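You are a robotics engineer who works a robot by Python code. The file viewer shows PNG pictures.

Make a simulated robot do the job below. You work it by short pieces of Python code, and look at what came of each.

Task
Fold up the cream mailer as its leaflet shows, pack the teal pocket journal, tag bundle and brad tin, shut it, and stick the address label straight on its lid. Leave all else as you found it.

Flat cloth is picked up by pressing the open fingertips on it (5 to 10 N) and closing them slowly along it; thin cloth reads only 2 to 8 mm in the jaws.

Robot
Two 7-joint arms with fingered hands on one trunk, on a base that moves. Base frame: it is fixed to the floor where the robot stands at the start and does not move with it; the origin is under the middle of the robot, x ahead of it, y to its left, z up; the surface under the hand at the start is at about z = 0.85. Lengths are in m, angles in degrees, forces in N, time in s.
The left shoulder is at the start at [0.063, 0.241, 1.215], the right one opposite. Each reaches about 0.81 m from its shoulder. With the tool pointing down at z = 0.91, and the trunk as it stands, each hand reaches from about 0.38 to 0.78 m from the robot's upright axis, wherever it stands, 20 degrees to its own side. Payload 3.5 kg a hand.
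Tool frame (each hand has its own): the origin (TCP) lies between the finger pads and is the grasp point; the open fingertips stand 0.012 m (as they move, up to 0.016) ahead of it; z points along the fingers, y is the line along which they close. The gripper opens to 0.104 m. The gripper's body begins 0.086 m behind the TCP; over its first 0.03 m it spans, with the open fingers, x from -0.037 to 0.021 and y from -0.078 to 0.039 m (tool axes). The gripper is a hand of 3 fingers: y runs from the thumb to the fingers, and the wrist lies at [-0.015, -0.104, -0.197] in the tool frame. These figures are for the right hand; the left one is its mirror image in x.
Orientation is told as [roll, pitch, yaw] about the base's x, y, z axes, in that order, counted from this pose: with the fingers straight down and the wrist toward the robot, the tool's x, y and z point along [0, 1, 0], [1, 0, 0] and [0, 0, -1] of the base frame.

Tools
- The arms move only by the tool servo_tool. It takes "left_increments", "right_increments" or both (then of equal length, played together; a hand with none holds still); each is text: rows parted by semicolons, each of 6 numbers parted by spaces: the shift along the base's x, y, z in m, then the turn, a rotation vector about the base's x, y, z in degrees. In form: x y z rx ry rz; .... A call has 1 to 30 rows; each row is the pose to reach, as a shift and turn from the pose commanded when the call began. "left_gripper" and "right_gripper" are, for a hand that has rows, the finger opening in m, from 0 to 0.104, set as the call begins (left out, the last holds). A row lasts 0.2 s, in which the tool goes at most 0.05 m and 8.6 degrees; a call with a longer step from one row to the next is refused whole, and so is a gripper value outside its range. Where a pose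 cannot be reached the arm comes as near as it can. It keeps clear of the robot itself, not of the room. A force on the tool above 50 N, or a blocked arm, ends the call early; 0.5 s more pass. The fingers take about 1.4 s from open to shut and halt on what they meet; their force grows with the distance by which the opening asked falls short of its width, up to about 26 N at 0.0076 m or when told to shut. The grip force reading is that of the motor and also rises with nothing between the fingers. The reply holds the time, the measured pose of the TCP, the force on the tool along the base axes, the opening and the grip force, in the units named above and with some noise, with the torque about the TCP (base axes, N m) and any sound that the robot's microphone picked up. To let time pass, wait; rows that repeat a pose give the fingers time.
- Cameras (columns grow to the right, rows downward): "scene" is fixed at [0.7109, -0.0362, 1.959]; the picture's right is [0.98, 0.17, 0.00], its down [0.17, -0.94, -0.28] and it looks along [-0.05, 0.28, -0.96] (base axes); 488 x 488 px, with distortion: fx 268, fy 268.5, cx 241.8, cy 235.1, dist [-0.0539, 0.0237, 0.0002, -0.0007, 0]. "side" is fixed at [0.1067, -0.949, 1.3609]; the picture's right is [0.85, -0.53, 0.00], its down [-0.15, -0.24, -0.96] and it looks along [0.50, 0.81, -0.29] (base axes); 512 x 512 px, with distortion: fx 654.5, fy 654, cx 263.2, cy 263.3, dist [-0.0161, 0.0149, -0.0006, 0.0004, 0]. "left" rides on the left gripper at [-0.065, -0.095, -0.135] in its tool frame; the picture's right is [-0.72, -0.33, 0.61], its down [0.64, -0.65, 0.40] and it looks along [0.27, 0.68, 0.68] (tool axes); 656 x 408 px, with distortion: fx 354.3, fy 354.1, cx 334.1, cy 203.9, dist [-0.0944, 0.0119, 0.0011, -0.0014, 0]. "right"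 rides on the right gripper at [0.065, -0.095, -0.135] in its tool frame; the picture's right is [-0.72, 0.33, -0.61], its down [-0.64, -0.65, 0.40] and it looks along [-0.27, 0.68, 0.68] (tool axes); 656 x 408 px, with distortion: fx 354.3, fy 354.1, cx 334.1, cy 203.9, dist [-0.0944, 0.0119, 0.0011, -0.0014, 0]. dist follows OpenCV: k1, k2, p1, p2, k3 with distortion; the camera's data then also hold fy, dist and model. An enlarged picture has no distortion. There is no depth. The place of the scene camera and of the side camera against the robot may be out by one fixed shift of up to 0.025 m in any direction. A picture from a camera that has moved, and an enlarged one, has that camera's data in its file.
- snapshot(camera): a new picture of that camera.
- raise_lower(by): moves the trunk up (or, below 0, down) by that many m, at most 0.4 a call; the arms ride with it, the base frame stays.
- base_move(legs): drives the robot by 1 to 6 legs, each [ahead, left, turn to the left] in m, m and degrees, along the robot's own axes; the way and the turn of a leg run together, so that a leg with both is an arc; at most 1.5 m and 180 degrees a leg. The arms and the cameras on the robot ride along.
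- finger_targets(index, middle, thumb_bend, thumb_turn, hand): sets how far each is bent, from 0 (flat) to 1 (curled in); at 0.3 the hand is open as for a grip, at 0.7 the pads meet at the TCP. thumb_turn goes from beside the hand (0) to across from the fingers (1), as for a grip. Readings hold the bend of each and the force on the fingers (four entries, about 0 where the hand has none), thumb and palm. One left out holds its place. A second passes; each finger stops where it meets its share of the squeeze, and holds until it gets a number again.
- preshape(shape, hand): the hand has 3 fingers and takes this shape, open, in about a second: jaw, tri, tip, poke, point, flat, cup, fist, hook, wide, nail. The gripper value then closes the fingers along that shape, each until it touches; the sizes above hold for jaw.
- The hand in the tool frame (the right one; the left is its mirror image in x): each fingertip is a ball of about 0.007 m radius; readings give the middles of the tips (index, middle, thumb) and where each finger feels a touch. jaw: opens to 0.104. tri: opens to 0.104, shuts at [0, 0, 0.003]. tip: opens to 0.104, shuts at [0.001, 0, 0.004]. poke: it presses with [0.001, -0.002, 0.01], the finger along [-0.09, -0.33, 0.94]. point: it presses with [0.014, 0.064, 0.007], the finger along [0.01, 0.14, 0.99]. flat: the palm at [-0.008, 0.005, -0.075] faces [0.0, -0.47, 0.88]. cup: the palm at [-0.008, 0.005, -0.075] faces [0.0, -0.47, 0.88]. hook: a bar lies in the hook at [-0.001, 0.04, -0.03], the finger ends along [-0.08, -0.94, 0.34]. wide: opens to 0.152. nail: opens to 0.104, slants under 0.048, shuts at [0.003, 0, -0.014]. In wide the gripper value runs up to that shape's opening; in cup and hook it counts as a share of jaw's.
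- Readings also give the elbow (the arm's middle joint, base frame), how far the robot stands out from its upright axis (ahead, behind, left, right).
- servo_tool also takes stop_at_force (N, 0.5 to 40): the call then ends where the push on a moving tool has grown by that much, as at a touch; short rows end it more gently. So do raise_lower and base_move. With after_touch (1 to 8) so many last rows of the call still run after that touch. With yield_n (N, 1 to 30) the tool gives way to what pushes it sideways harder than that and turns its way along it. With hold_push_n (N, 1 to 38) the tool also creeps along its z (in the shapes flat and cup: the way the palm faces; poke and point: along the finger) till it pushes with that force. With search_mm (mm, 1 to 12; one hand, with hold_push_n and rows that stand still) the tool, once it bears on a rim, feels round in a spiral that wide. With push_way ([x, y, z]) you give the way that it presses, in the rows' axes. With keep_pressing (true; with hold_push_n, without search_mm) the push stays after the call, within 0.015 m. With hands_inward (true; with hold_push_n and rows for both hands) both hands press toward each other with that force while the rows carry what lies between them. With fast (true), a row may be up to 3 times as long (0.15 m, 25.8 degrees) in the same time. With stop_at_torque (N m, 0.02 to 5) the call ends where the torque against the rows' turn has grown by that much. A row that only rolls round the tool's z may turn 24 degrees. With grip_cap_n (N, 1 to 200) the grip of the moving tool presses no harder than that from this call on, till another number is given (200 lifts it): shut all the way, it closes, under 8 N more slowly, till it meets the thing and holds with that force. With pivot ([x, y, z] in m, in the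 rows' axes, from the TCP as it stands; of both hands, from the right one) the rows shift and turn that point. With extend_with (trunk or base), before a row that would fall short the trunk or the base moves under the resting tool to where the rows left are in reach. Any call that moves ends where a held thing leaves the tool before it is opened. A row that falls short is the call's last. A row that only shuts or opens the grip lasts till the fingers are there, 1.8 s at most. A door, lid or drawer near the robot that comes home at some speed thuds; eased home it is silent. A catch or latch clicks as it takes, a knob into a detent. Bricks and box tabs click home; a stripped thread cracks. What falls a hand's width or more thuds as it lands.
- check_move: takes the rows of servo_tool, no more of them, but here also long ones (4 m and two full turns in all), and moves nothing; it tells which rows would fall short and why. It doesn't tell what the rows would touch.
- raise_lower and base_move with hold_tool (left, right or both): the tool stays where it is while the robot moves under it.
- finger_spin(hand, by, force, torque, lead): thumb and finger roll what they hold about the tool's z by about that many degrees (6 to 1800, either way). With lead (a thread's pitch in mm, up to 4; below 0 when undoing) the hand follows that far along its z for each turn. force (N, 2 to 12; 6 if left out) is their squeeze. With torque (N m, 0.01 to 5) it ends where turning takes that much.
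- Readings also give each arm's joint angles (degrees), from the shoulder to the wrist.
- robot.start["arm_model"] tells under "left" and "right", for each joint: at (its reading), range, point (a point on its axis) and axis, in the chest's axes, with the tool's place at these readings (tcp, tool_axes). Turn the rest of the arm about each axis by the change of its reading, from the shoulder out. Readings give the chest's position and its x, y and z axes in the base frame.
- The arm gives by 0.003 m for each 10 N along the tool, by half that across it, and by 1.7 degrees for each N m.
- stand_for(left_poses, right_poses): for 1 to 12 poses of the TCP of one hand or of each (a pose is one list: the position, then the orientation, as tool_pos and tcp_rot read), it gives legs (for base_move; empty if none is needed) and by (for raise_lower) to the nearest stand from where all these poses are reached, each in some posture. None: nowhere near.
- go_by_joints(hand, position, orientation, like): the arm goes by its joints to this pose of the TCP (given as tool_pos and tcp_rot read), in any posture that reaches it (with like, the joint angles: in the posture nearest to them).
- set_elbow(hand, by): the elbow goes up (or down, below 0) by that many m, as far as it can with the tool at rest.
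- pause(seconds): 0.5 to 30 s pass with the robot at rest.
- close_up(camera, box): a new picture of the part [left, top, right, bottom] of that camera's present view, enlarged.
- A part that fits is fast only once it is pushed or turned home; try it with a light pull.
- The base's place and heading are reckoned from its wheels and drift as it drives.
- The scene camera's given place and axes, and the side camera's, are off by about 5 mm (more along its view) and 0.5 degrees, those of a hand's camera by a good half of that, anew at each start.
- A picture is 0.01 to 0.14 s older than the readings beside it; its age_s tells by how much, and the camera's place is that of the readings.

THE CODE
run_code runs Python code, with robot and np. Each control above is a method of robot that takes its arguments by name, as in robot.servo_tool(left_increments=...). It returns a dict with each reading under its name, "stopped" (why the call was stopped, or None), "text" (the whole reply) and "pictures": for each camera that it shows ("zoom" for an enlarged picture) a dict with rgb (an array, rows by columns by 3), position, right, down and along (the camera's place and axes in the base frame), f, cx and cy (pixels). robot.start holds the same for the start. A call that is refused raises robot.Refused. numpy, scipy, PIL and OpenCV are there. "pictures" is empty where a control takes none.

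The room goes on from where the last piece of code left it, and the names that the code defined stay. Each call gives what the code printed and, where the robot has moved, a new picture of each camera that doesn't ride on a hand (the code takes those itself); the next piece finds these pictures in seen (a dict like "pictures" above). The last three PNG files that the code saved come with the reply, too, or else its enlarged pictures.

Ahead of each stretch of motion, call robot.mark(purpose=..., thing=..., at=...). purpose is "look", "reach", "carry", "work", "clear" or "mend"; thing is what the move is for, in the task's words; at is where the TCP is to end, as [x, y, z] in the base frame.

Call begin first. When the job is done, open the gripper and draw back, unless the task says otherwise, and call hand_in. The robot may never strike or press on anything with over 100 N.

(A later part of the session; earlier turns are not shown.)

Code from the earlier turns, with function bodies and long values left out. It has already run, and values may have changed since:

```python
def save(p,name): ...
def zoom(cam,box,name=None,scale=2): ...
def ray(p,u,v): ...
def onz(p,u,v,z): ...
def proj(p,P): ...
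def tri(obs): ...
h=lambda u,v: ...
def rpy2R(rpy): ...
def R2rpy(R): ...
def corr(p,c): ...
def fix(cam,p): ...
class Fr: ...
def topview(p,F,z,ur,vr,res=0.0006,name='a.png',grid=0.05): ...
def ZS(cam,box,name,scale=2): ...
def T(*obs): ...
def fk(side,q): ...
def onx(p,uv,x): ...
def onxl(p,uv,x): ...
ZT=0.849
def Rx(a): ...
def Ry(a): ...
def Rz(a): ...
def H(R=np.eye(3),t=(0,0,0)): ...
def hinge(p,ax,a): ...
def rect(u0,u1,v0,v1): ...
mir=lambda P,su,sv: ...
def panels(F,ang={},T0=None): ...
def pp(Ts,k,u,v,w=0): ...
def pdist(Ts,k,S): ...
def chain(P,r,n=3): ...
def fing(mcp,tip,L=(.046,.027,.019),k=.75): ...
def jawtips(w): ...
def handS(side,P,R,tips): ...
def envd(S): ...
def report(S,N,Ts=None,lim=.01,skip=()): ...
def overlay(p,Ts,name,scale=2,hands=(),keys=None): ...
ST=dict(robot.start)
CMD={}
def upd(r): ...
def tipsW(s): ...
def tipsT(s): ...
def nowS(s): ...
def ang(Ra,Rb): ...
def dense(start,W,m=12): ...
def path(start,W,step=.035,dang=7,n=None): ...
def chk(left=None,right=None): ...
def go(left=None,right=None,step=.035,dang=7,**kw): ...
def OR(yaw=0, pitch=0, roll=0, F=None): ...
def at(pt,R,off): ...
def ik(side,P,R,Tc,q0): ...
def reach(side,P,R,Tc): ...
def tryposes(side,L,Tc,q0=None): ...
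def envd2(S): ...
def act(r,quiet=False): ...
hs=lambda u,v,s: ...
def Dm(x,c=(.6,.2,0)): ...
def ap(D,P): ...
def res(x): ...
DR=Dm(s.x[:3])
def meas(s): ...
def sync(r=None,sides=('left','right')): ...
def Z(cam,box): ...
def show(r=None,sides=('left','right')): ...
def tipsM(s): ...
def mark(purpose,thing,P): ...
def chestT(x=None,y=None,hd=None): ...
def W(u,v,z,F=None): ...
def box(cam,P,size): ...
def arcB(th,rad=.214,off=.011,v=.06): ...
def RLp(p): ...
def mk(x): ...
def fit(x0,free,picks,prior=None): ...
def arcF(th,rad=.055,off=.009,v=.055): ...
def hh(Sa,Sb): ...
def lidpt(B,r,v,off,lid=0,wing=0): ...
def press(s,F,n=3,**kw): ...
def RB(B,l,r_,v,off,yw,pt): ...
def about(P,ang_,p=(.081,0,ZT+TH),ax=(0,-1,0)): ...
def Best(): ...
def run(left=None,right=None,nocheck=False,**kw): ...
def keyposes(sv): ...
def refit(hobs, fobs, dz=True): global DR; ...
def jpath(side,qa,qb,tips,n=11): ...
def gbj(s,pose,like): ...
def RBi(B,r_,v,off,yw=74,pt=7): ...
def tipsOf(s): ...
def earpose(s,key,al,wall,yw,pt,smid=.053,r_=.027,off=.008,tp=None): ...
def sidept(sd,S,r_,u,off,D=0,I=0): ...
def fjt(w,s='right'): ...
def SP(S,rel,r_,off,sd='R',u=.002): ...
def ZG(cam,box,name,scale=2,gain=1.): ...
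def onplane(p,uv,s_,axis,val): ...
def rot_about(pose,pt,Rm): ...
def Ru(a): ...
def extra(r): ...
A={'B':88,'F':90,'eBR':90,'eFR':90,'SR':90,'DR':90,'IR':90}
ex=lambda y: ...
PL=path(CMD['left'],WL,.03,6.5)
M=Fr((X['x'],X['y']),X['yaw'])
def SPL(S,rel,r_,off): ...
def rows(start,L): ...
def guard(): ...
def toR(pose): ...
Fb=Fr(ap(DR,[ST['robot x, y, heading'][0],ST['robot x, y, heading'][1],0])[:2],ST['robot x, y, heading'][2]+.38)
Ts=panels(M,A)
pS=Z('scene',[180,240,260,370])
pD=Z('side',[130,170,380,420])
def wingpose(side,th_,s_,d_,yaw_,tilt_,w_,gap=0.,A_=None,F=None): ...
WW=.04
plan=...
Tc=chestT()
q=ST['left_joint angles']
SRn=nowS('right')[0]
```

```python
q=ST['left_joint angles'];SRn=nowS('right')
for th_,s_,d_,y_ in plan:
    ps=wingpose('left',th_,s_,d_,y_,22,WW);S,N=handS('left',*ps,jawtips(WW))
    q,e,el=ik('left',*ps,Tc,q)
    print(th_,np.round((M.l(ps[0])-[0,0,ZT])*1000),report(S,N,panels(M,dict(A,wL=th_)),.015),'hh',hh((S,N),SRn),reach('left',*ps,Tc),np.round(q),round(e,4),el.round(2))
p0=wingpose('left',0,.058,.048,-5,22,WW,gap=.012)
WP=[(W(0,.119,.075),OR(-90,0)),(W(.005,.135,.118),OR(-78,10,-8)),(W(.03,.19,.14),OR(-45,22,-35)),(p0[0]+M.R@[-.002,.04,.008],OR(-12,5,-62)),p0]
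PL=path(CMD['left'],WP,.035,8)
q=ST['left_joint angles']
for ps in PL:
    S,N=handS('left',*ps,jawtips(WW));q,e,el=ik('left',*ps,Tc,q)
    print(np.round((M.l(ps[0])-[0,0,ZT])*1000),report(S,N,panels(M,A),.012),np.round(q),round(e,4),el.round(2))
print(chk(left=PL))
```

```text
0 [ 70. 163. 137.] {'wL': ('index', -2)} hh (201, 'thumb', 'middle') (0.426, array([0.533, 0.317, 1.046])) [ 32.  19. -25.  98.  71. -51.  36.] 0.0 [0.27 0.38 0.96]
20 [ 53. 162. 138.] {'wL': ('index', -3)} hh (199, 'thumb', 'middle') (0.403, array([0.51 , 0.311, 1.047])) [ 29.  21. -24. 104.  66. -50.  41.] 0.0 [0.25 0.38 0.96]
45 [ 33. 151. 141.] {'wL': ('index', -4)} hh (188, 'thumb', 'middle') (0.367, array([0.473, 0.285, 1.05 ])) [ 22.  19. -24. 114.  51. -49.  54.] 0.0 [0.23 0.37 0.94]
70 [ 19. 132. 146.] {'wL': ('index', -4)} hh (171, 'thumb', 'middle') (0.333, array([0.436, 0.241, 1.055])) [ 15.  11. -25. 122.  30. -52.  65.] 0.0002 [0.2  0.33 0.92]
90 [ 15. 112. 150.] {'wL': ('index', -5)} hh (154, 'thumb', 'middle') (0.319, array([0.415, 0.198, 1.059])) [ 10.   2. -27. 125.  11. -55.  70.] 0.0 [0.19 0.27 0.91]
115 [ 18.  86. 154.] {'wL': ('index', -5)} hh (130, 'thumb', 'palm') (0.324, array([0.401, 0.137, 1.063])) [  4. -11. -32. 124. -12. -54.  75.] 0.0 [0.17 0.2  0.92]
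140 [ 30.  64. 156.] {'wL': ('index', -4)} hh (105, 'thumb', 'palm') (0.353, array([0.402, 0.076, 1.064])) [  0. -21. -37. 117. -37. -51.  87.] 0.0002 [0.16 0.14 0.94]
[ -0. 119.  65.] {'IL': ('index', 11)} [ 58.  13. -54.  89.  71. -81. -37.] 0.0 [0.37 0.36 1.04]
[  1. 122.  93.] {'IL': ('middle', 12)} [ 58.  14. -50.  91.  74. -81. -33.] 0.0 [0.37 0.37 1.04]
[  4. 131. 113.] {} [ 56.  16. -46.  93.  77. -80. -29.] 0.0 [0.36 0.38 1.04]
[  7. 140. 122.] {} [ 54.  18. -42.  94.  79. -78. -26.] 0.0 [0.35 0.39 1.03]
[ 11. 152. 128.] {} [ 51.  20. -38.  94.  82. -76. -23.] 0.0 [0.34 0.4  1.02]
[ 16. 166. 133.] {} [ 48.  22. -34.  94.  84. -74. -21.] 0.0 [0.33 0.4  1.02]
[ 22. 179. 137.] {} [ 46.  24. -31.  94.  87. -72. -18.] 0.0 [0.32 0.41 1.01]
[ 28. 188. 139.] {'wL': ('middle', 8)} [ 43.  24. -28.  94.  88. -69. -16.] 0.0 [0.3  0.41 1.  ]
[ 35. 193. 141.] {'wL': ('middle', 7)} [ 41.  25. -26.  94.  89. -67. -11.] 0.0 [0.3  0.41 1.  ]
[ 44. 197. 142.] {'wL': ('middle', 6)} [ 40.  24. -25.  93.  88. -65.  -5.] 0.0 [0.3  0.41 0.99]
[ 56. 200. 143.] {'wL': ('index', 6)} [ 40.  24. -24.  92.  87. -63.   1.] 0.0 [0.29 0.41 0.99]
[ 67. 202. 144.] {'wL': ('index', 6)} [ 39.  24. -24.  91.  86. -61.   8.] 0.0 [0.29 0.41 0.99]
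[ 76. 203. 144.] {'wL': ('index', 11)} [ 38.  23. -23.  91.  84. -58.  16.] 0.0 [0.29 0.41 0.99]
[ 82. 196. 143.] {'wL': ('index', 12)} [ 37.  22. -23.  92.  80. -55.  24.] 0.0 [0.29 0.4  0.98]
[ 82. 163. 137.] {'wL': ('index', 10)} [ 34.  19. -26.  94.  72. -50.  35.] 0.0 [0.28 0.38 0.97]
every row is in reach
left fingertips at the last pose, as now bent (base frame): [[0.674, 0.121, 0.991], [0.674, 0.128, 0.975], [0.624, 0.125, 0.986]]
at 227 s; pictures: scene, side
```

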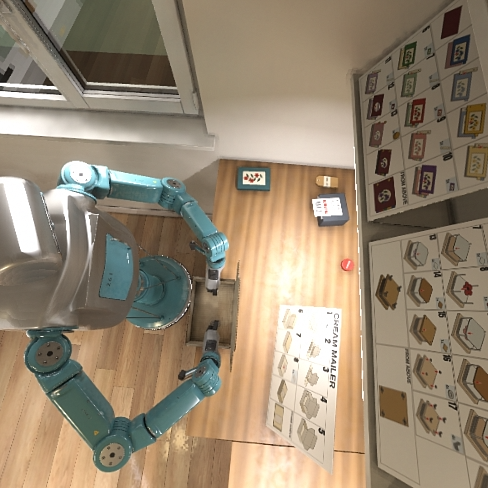

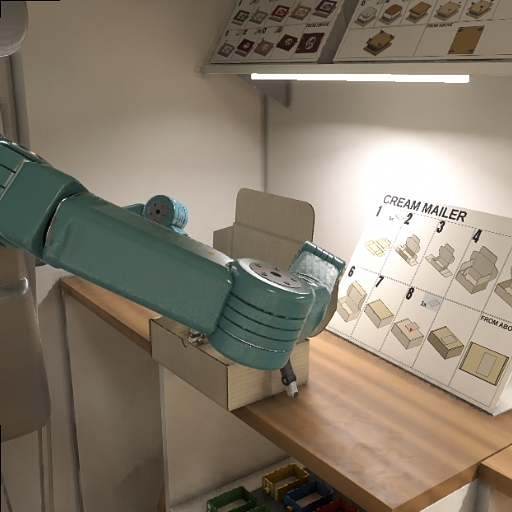

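```python
plan=[(0,.058,.048,-5),(20,.058,.048,-3),(45,.062,.048,2),(70,.068,.048,8),(90,.074,.047,13),(115,.078,.047,21),(140,.08,.047,29)]
def wplan(side,ths,plan=plan,tilt=24,**kw):
    a=np.array(plan);return [wingpose(side,t,*[np.interp(t,a[:,0],a[:,i]) for i in(1,2,3)],tilt,WW,**kw) for t in ths]
p0=wplan('left',[0],gap=.012)[0]
WP=[(W(0,.119,.075),OR(-90,0)),(W(.002,.137,.118),OR(-78,10,-8)),(W(.026,.196,.14),OR(-45,22,-35)),(p0[0]+M.R@[-.002,.046,.008],OR(-12,5,-60)),p0]
PL=path(CMD['left'],WP,.035,8)
print(chk(left=PL+wplan('left',range(0,141,10))))
mark('reach','left lid wing of the mailer',p0[0])
r=run(left=PL,lg=WW)
print(tipsM('left'))
ths=[0,7,14,21,28,35]
mark('work','left lid wing of the mailer',wplan('left',[140])[0][0])
r=run(left=wplan('left',ths))
print(tipsM('left'))
pS=Z('scene',[180,240,260,370]); overlay(pS,panels(M,dict(A,wL=35)),'a.png',2,keys=['lid','tuck','wL','wR','F','SL','SR'])
```

```text
every row is in reach
left fingertips at the last pose, as now bent (base frame): [[0.629, 0.036, 1.015], [0.625, 0.042, 1.0], [0.585, 0.011, 1.011]]
t 230.3 stopped: None
   right_still pressing with 18
   right_touch [None, [-0.0087, 0.0618, 0.0112], None]
  left uvz [ 80.4 162.5 137. ] F [0.1, -0.2, 1.1] w 0.0403 ff [0.1, 0.0, 0.1, 0.0, 0.0, 0.0] el [0.28 0.38 0.97] err [-1.4 -0.6  0.3] 0.5
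  right uvz [  14.7 -102.    17.2] F [-0.9, -4.2, 18.7] w 0.0985 ff [0.1, 18.1, 0.1, 0.0, 0.0, 0.0] el [ 0.43 -0.42  1.11] err [ 0.4 -2.   4.4] 0.6
[[106.6 154.7 140.8]
 [106.9 161.6 125.6]
 [ 54.2 163.1 136.7]]
t 231.9 stopped: None
   left_touch [[-0.0062, 0.0225, 0.0057], [0.0113, 0.0221, 0.0051], None]
   right_still pressing with 18
   right_touch [None, [-0.0081, 0.0615, 0.0109], None]
  left uvz [ 43.7 157.4 140.3] F [0.7, 1.2, -1.0] w 0.041 ff [1.5, 0.9, 0.0, 0.0, 0.0, 0.0] el [0.24 0.38 0.95] err [ 3.   0.8 -0.9] 0.4
  right uvz [  14.6 -102.    17.1] F [-1.0, -4.0, 19.0] w 0.0984 ff [0.1, 18.5, 0.0, 0.0, 0.0, 0.0] el [ 0.43 -0.42  1.11] err [ 0.3 -2.   4.3] 0.6
[[ 70.5 151.8 144.1]
 [ 72.  158.4 128.7]
 [ 17.6 155.7 140. ]]
at 232 s; pictures: scene, side, a.png
```

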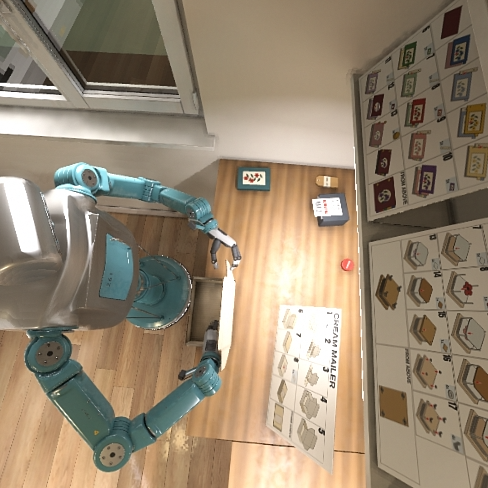

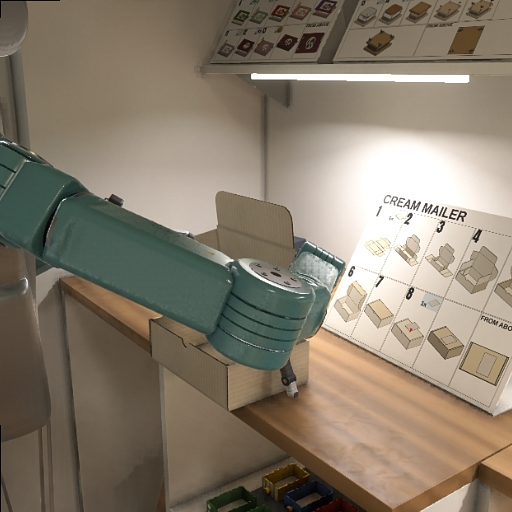

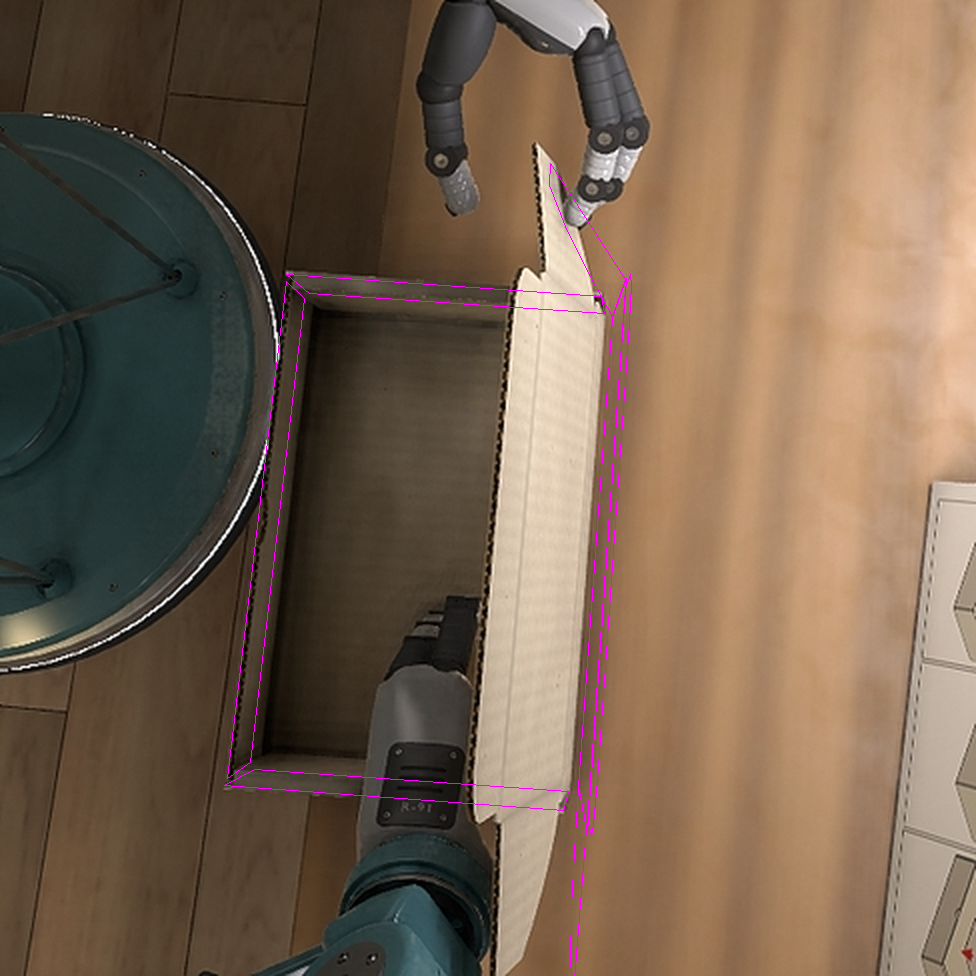

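```python
pD=ZG('side',[180,170,340,330],'b.png',2,1.3)
pR=ZG('right',[0,0,656,408],'c.png',1.5,1.1)
x0=dict(A,x=M.o[0],y=M.o[1],yaw=M.yaw,lid=12,wL=12,wR=0,tuck=0)
x1=fit(x0,['lid','wL'],[(pS,(537,145),2,'wL',(.278,.174,.0015)),(pS,(494,535),2,'tuck',(.3755,0,.0015)),(pS,(541,272),2,'wL',(.3,.11,.0015))])
overlay(pS,mk(x1),'a.png',2,keys=['lid','tuck','wL','wR'],hands=[nowS('right')[0]])
overlay(pD,mk(x1),'b.png',2,keys=['lid','tuck','wL','wR'])
print(report(*nowS('right'),mk(x1),.03))
```

```text
{'lid': 11.8, 'wL': 15.5} [ 0.  1. -2.  1. 13.  5.]
{'table': ('index', 2), 'base': ('index', -1), 'lid': ('wrist', 23), 'eFR': ('thumb', 29), 'eBR': ('thumb', 20), 'SR': ('thumb', 11), 'DR': ('thumb', 11), 'IR': ('thumb', 17), 'wR': ('wrist', -11)}
at 232 s; pictures: c.png, a.png, b.png
```

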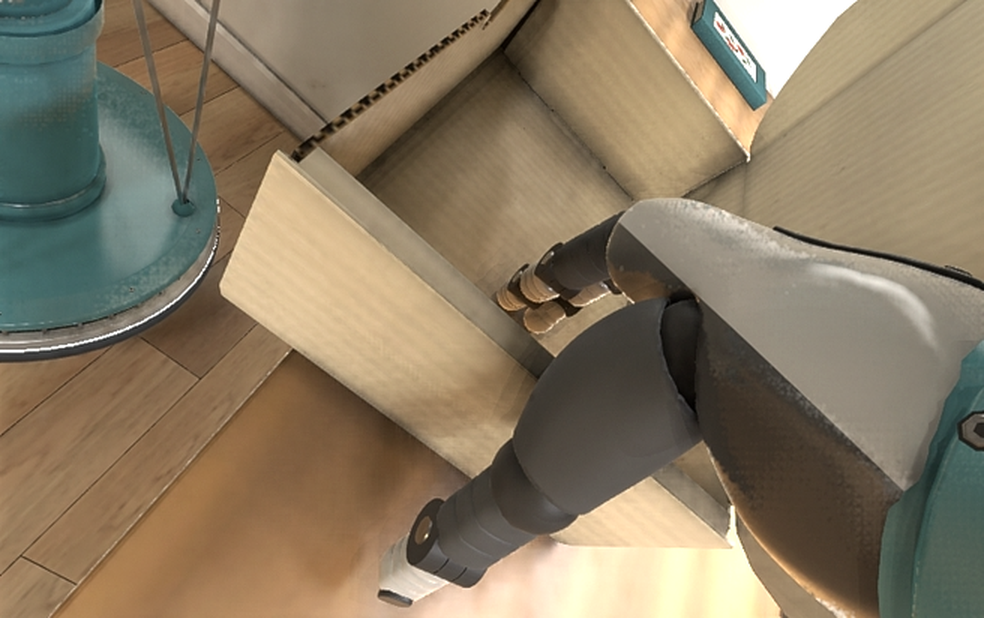

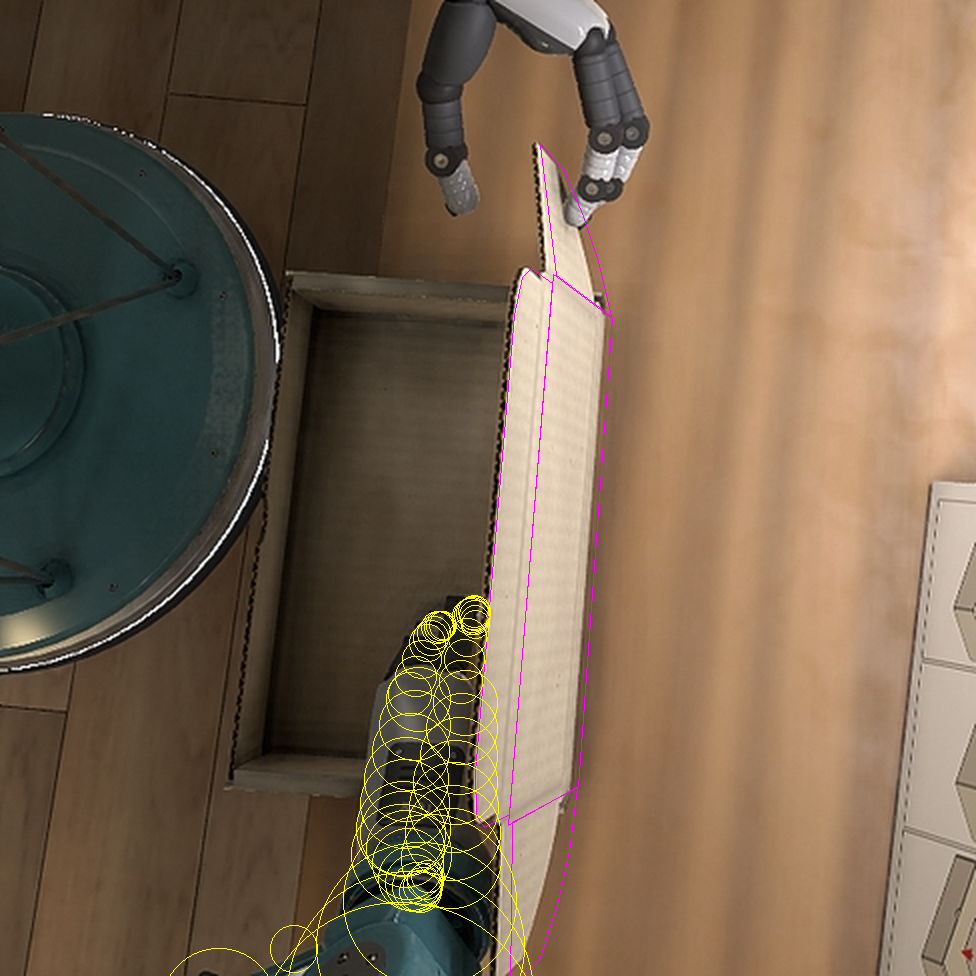

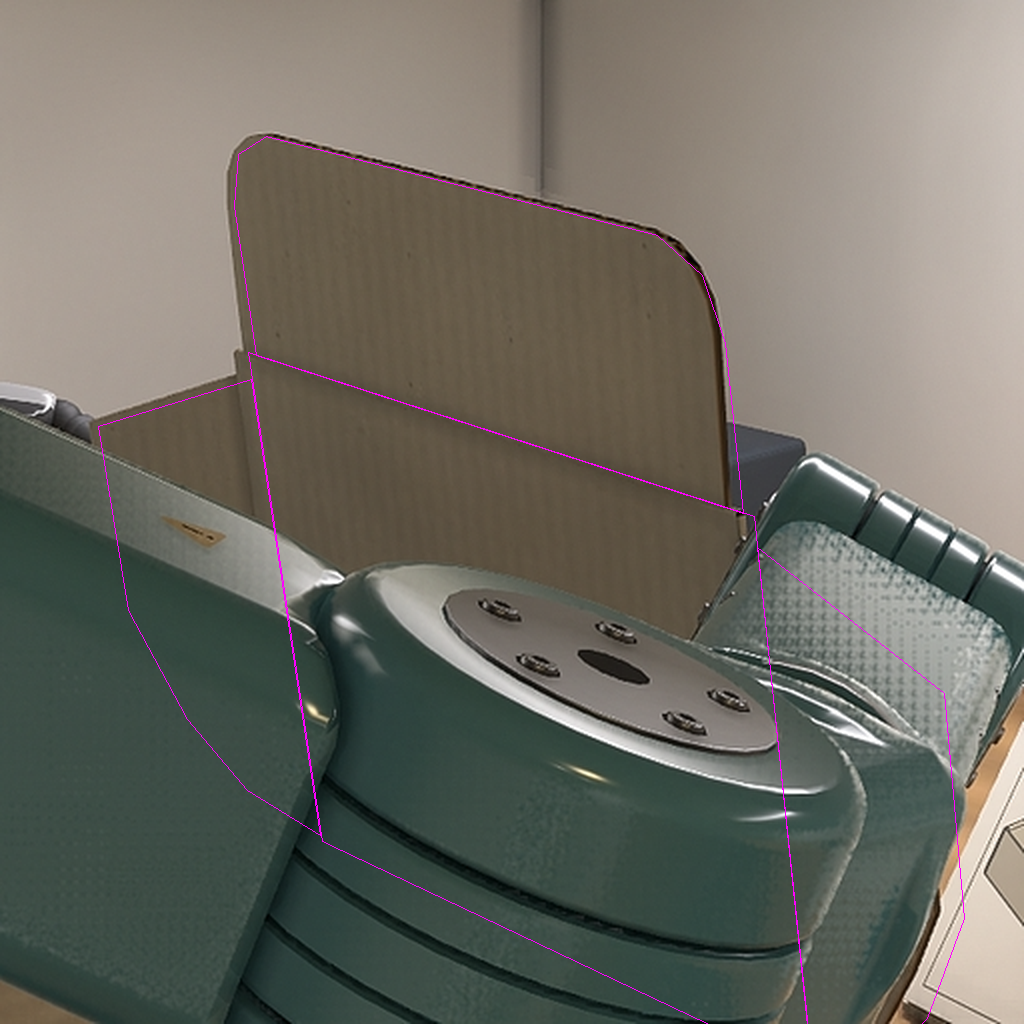

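```python
def Alean(t):
    return dict(A,B=np.interp(t,[0,15,90,140],[87,91,91,87]),lid=np.interp(t,[0,15,40,90,140],[0,7,9,4,-6]))
L1=[wplan('left',[t],A_=Alean(t))[0] for t in range(25,106,8)]
for ps in L1: print(np.round((M.l(ps[0])-[0,0,ZT])*1000),end=' ')
r=run(left=L1)
print(tipsM('left'))
pS=Z('scene',[180,240,260,370]); overlay(pS,panels(M,dict(Alean(105),wL=105)),'a.png',2,keys=['lid','tuck','wL','wR'])
pR=ZG('right',[300,0,656,222],'c.png',1.5,1.1)
```

```text
[ 32. 161. 136.] [ 24. 158. 136.] [ 18. 154. 136.] [ 13. 149. 137.] [  8. 144. 139.] [  5. 137. 141.] [  2. 131. 143.] [  0. 123. 146.] [ -0. 116. 149.] [  2. 108. 152.] [  6. 100. 156.] t 234.5 stopped: None
   left_touch [[-0.0095, 0.0253, 0.0119], None, None]
   right_still pressing with 18
   right_touch [None, [-0.0087, 0.0626, 0.0106], None]
  left uvz [  4.6 101.9 153.6] F [-0.3, 2.3, -0.3] w 0.0407 ff [1.8, 0.1, 0.1, 0.0, 0.0, 0.1] el [0.2  0.29 0.92] err [-1.8  1.3 -2. ] 0.3
  right uvz [  13.8 -100.3   17.5] F [-1.1, -2.9, 16.9] w 0.0986 ff [0.1, 18.0, 0.1, 0.0, 0.0, 0.0] el [ 0.43 -0.42  1.11] err [-0.7 -0.4  4.7] 0.5
[[ 29.9 104.6 158.8]
 [ 30.4 111.5 142.1]
 [-21.1  90.8 152.8]]
at 235 s; pictures: scene, side, a.png, c.png
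```

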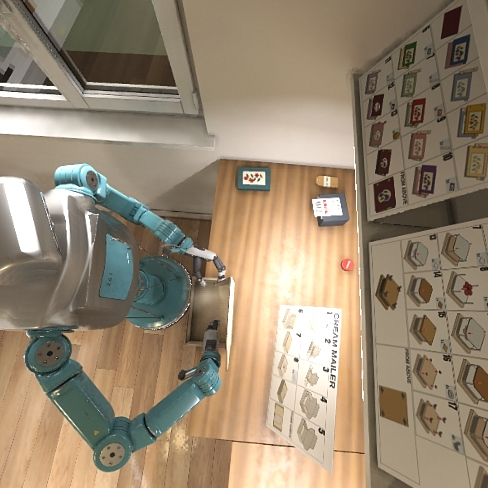

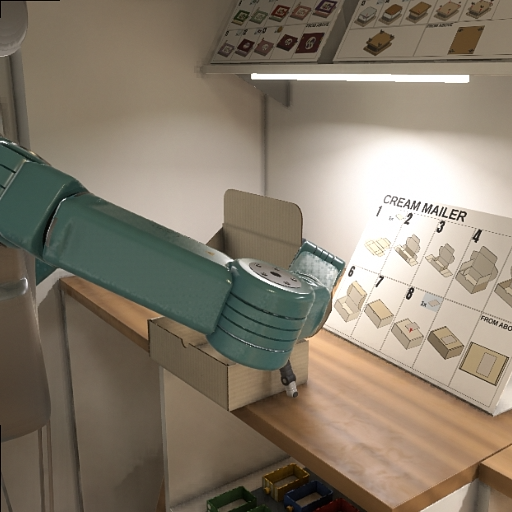

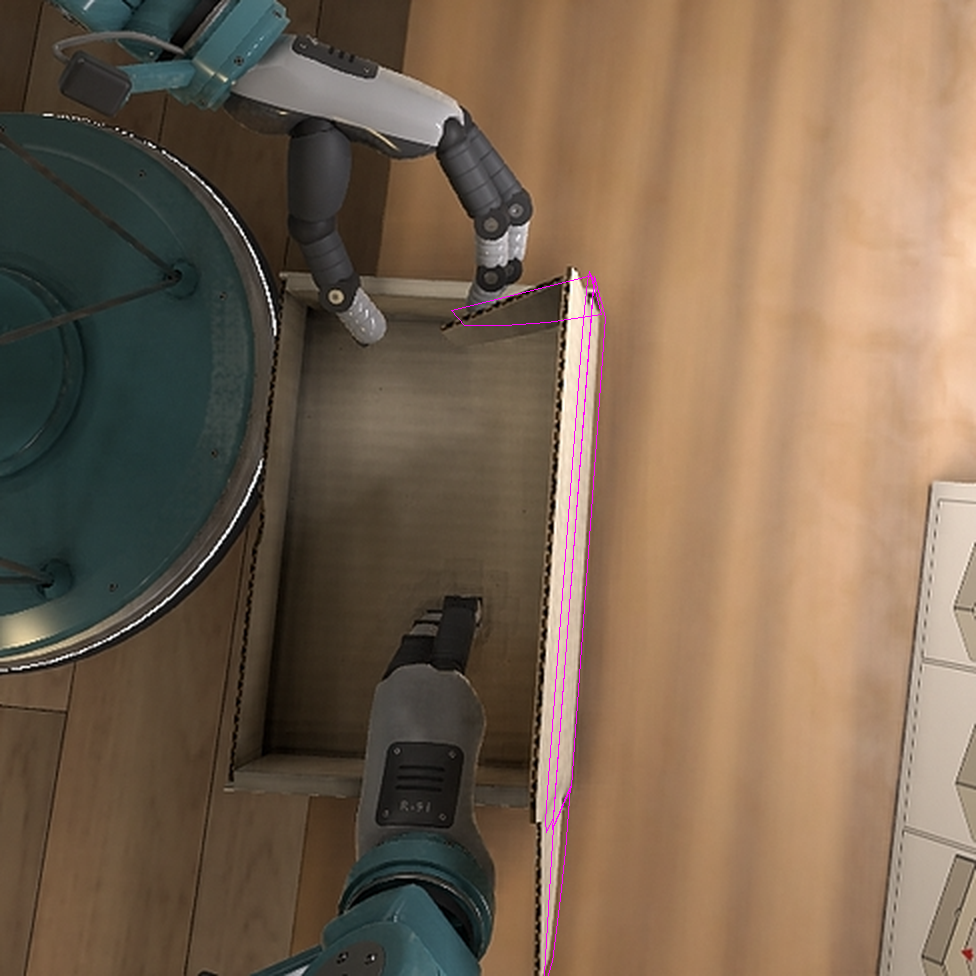

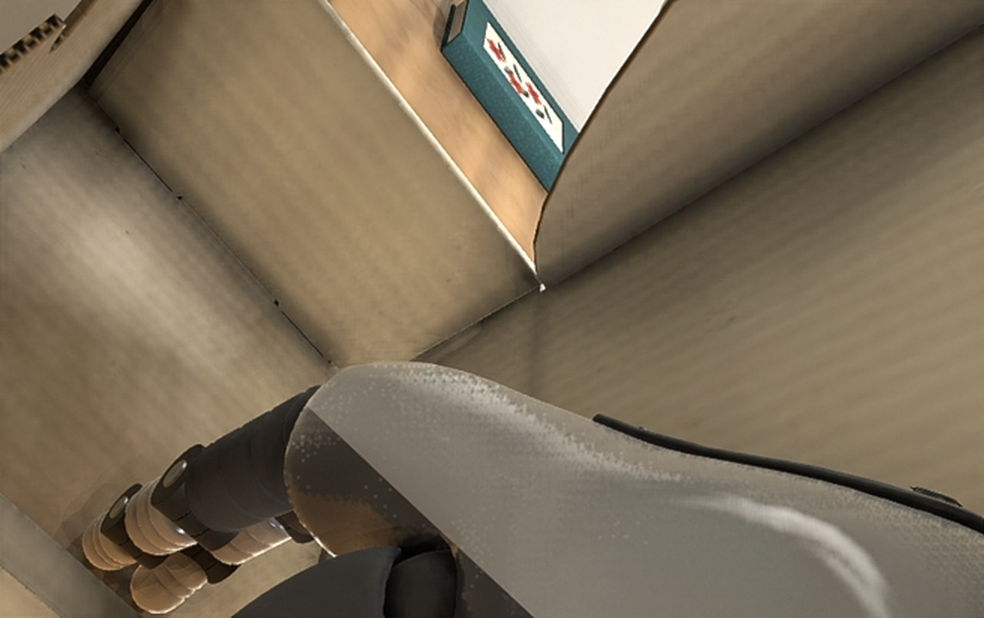

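```python
x0=dict(A,x=M.o[0],y=M.o[1],yaw=M.yaw,B=91,lid=3,wL=112,wR=0,tuck=0)
x1=fit(x0,['x','yaw','lid','wL'],[(pS,(443,328),2,'wL',(.278,.174,.0015)),(pS,(550,545),2,'tuck',(.3755,0,.0015)),(pS,(568,278),2,'wL',(.3,.11,.0015)),(pS,(283,274),2,'F',(-.152,.1175,.0015)),(pS,(231,780),2,'F',(-.152,-.1175,.0015))])
M=Fr((x1['x'],x1['y']),x1['yaw'])
print(tipsM('left'))
Ts=mk(x1); print(report(*nowS('left'),Ts,.01))
L2=[wplan('left',[t],A_=dict(A,B=np.interp(t,[112,140],[91,88]),lid=np.interp(t,[112,140],[x1['lid'],-3])),gap=.002)[0] for t in (118,125,132,139)]
for ps in [CMD['left']]+L2: print(np.round((M.l(ps[0])-[0,0,ZT])*1000),end=' ')
r=run(left=L2)
print(tipsM('left'))
pS=Z('scene',[180,240,260,370]); overlay(pS,panels(M,dict(A,B=88,lid=-3,wL=139)),'a.png',2,keys=['lid','tuck','wL','wR'])
```

```text
{'x': 0.5866, 'yaw': 6.8, 'lid': 0.3, 'wL': 111.4} [ 0. -0. -1. -8. 10. -3.  1.  9. -1. -0.]
[[ 32.8 104.  158.8]
 [ 33.4 110.9 142.1]
 [-18.3  90.8 152.8]]
{'wL': ('index', 1)}
[  9. 100. 156.] [  8.  90. 158.] [ 14.  83. 160.] [ 20.  77. 161.] [ 27.  71. 163.] t 235.7 stopped: None
   left_touch [[-0.0104, 0.0278, 0.0119], None, None]
   right_still pressing with 18
   right_touch [None, [-0.0075, 0.0611, 0.0104], None]
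  left uvz [ 25.6  71.8 162.4] F [-1.3, 2.4, -1.1] w 0.041 ff [2.2, 0.0, 0.0, 0.0, 0.0, 0.0] el [0.22 0.25 0.92] err [-1.1  0.8 -0.3] 0.4
  right uvz [  14.3 -100.5   17.4] F [-1.4, -1.4, 17.3] w 0.0987 ff [0.1, 18.0, 0.1, 0.1, 0.0, 0.0] el [ 0.43 -0.42  1.11] err [-0.7 -0.2  4.6] 0.5
[[ 51.1  79.6 166.4]
 [ 49.1  86.  150.9]
 [  2.4  56.1 161.5]]
at 236 s; pictures: scene, side, a.png
```

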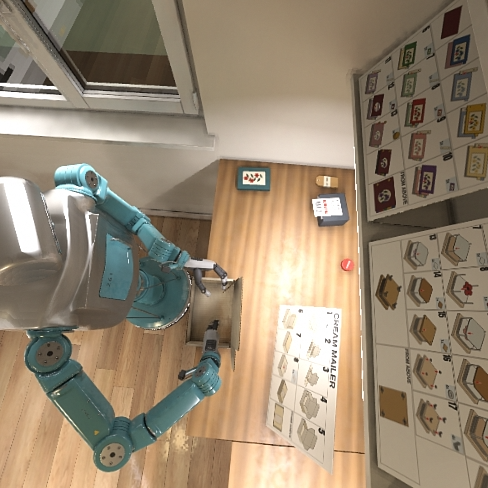

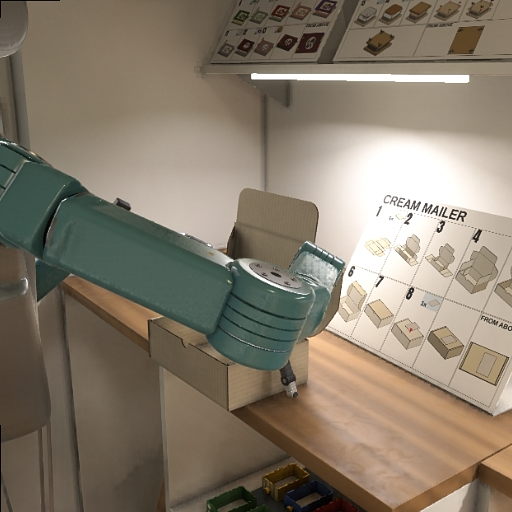

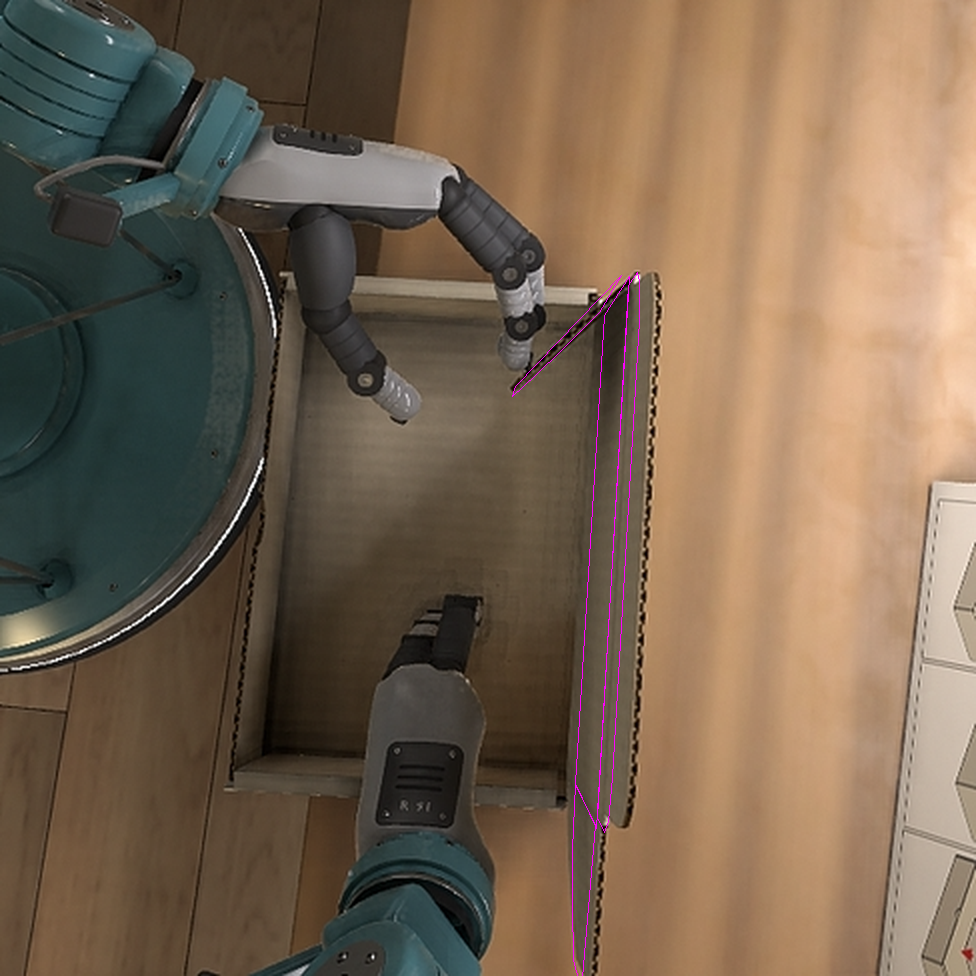

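```python
L3=[wplan('left',[t],A_=dict(A,B=88,lid=0),gap=g)[0] for t,g in ((128,.004),(113,.005),(98,.006),(86,.008))]
mark('clear','left lid wing of the mailer',L3[-1][0])
r=run(left=L3)
pS=Z('scene',[180,240,260,370]); overlay(pS,panels(M,dict(A,B=88,lid=0,wL=90)),'a.png',2,keys=['lid','tuck','wL','wR'])
```

```text
t 237.0 stopped: None
   right_still pressing with 18
   right_touch [None, [-0.0075, 0.0623, 0.0118], None]
  left uvz [ 11.7 127.3 152.3] F [0.0, -0.5, 1.0] w 0.0406 ff [0.1, 0.1, 0.1, 0.0, 0.1, 0.0] el [0.23 0.39 0.95] err [-1.7  0.3 -1.9] 0.3
  right uvz [  14.  -101.1   18.5] F [-2.1, -3.2, 16.9] w 0.0983 ff [0.0, 17.5, 0.0, 0.1, 0.1, 0.1] el [ 0.43 -0.42  1.11] err [-1.  -0.8  5.7] 0.5
at 237 s; pictures: scene, side, a.png
```

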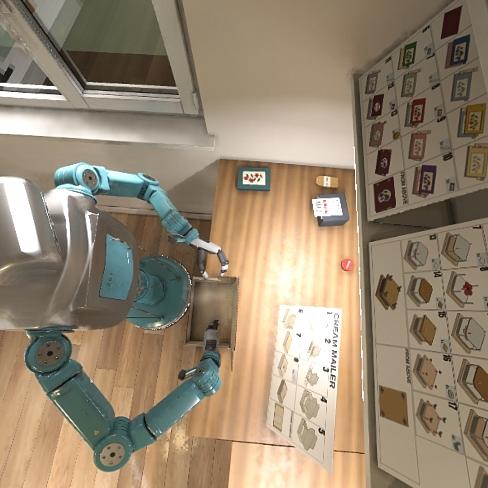

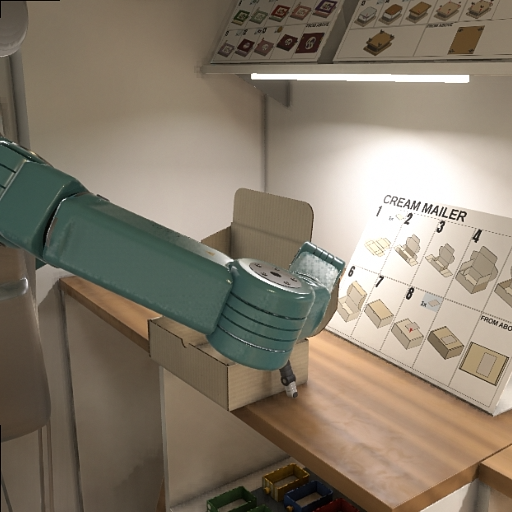

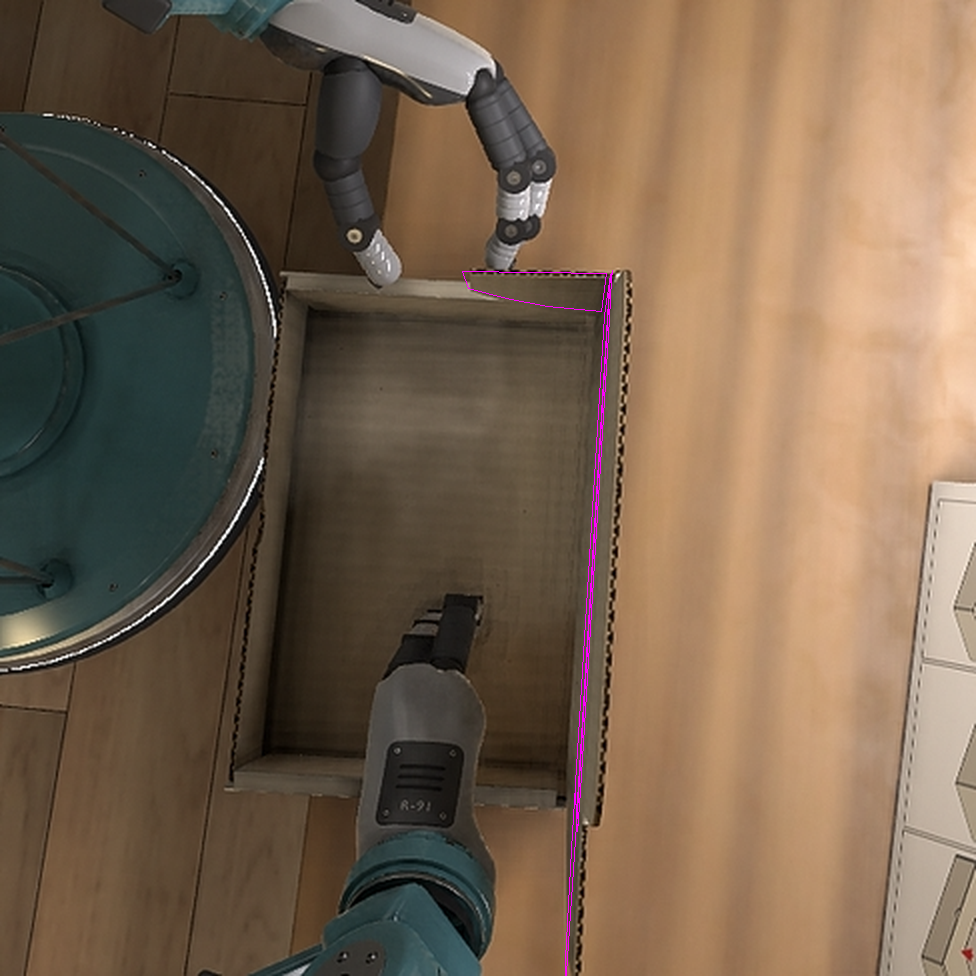

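```python
pS=Z('scene',[200,262,250,292]); overlay(pS,panels(M,dict(A,B=88,lid=0,wL=90)),'a.png',2,keys=['lid','wL','DL'])
pR=Z('right',[420,0,656,148]); overlay(pR,panels(M,dict(A,B=88,lid=0,wL=90)),'b.png',1.5,keys=['wL','DL'])
pL=Z('left',[100,40,500,290]); overlay(pL,panels(M,dict(A,B=88,lid=0,wL=90)),'c.png',1.5,keys=['wL','DL'])
```

```text
at 237 s; pictures: a.png, b.png, c.png
```

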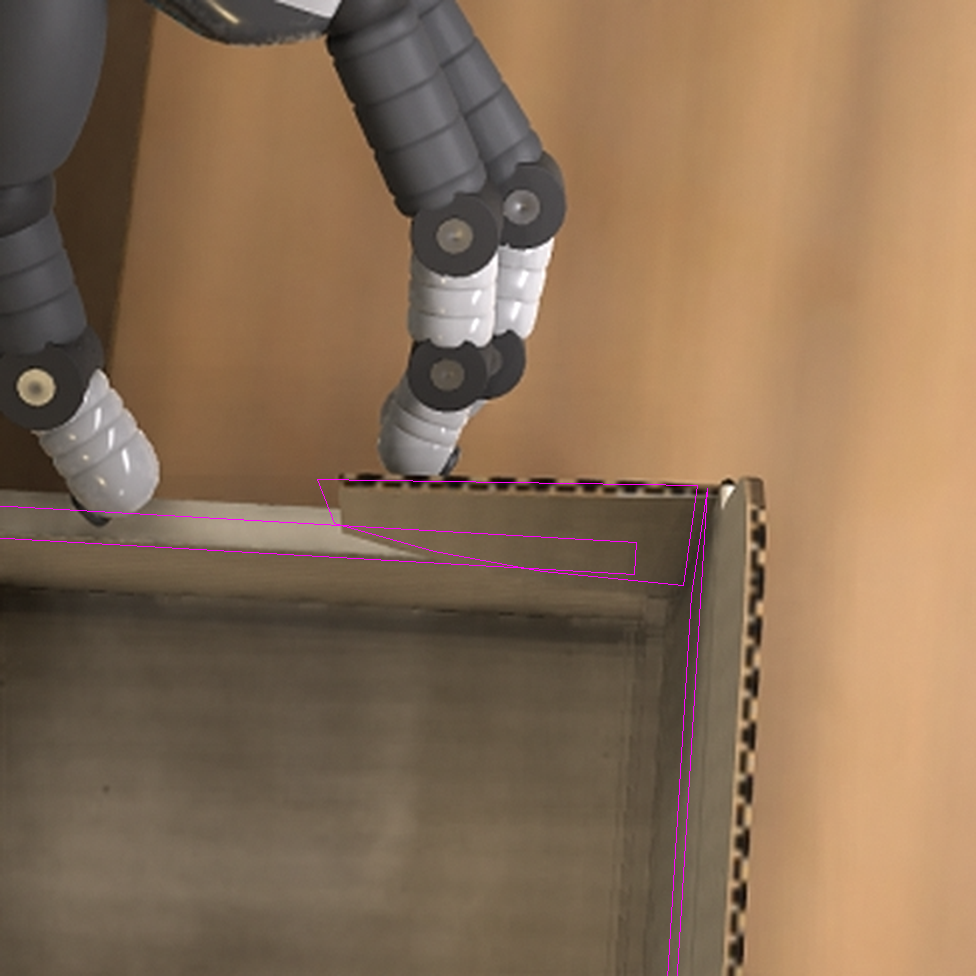

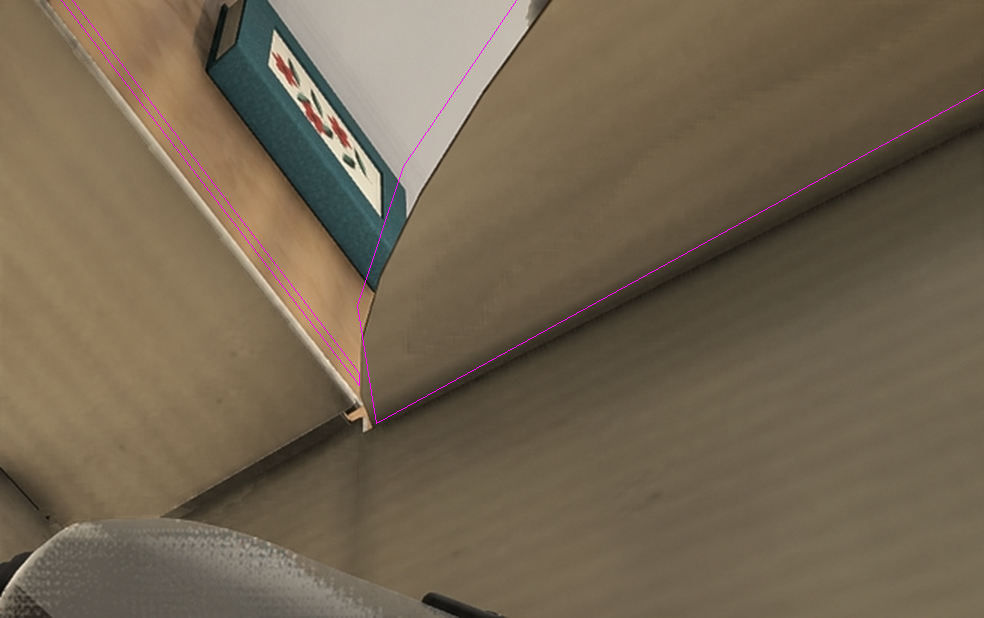

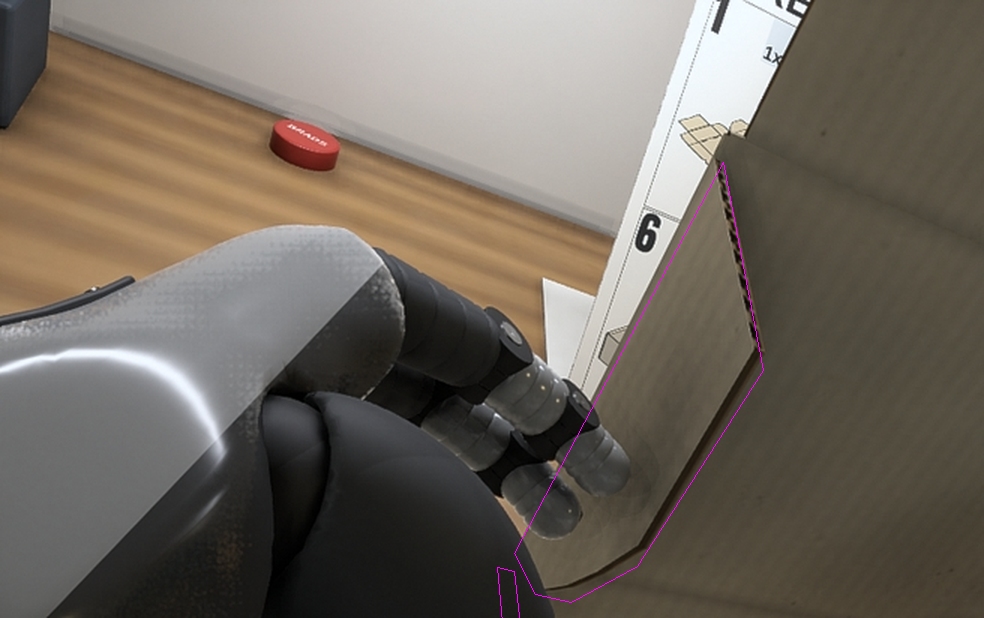

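```python
plan=[(0,.058,.046,-5),(20,.058,.046,-3),(45,.062,.046,2),(70,.068,.046,8),(90,.074,.046,13),(115,.078,.046,21),(140,.08,.045,29),(150,.08,.044,32)]
def wplan(side,ths,tilt=24,**kw):
    a=np.array(plan);return [wingpose(side,t,*[np.interp(t,a[:,0],a[:,i]) for i in(1,2,3)],tilt,WW,**kw) for t in ths]
L2=[wplan('left',[t],A_=dict(A,B=88,lid=np.interp(t,[100,140],[0,-3.5])),gap=.002)[0] for t in (100,113,125,135,142,147)]
mark('work','left lid wing of the mailer',L2[-1][0])
r=run(left=L2)
pS=Z('scene',[200,262,250,292]); overlay(pS,panels(M,dict(A,B=88,lid=-3.5,wL=147)),'a.png',2,keys=['lid','wL','DL'])
L3=[wplan('left',[t],A_=dict(A,B=88,lid=0),gap=g)[0] for t,g in ((134,.004),(118,.005),(102,.006),(88,.008))]
mark('clear','left lid wing of the mailer',L3[-1][0])
r=run(left=L3)
pS=Z('scene',[200,262,250,292]); overlay(pS,panels(M,dict(A,B=88,lid=0,wL=95)),'b.png',2,keys=['lid','wL','DL'])
```

```text
t 238.7 stopped: None
   left_touch [[-0.01, 0.0276, 0.0123], None, None]
   right_still pressing with 18
   right_touch [None, [-0.008, 0.0621, 0.011], None]
  left uvz [ 33.3  68.1 163.5] F [-1.6, 1.7, 1.0] w 0.041 ff [1.8, 0.0, 0.1, 0.0, 0.0, 0.1] el [0.25 0.28 0.93] err [-1.   1.1  0.8] 0.5
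  right uvz [  14.2 -100.6   19. ] F [-1.7, -3.6, 18.3] w 0.0989 ff [0.0, 17.8, 0.1, 0.1, 0.1, 0.0] el [ 0.43 -0.42  1.11] err [-0.8 -0.3  6.2] 0.4
t 239.9 stopped: None
   right_still pressing with 18
   right_touch [None, [-0.0083, 0.063, 0.0122], None]
  left uvz [ 12.2 125.8 154. ] F [-0.2, -0.6, 0.6] w 0.0397 ff [0.1, 0.0, 0.0, 0.1, 0.0, 0.1] el [0.24 0.42 0.97] err [-1.9  0.8 -0.8] 0.5
  right uvz [ 15.7 -99.9  18.5] F [-1.1, -2.4, 17.9] w 0.0986 ff [0.0, 18.3, 0.0, 0.0, 0.1, 0.0] el [ 0.43 -0.42  1.11] err [0.6 0.6 5.7] 0.5
at 240 s; pictures: scene, side, a.png, b.png
```

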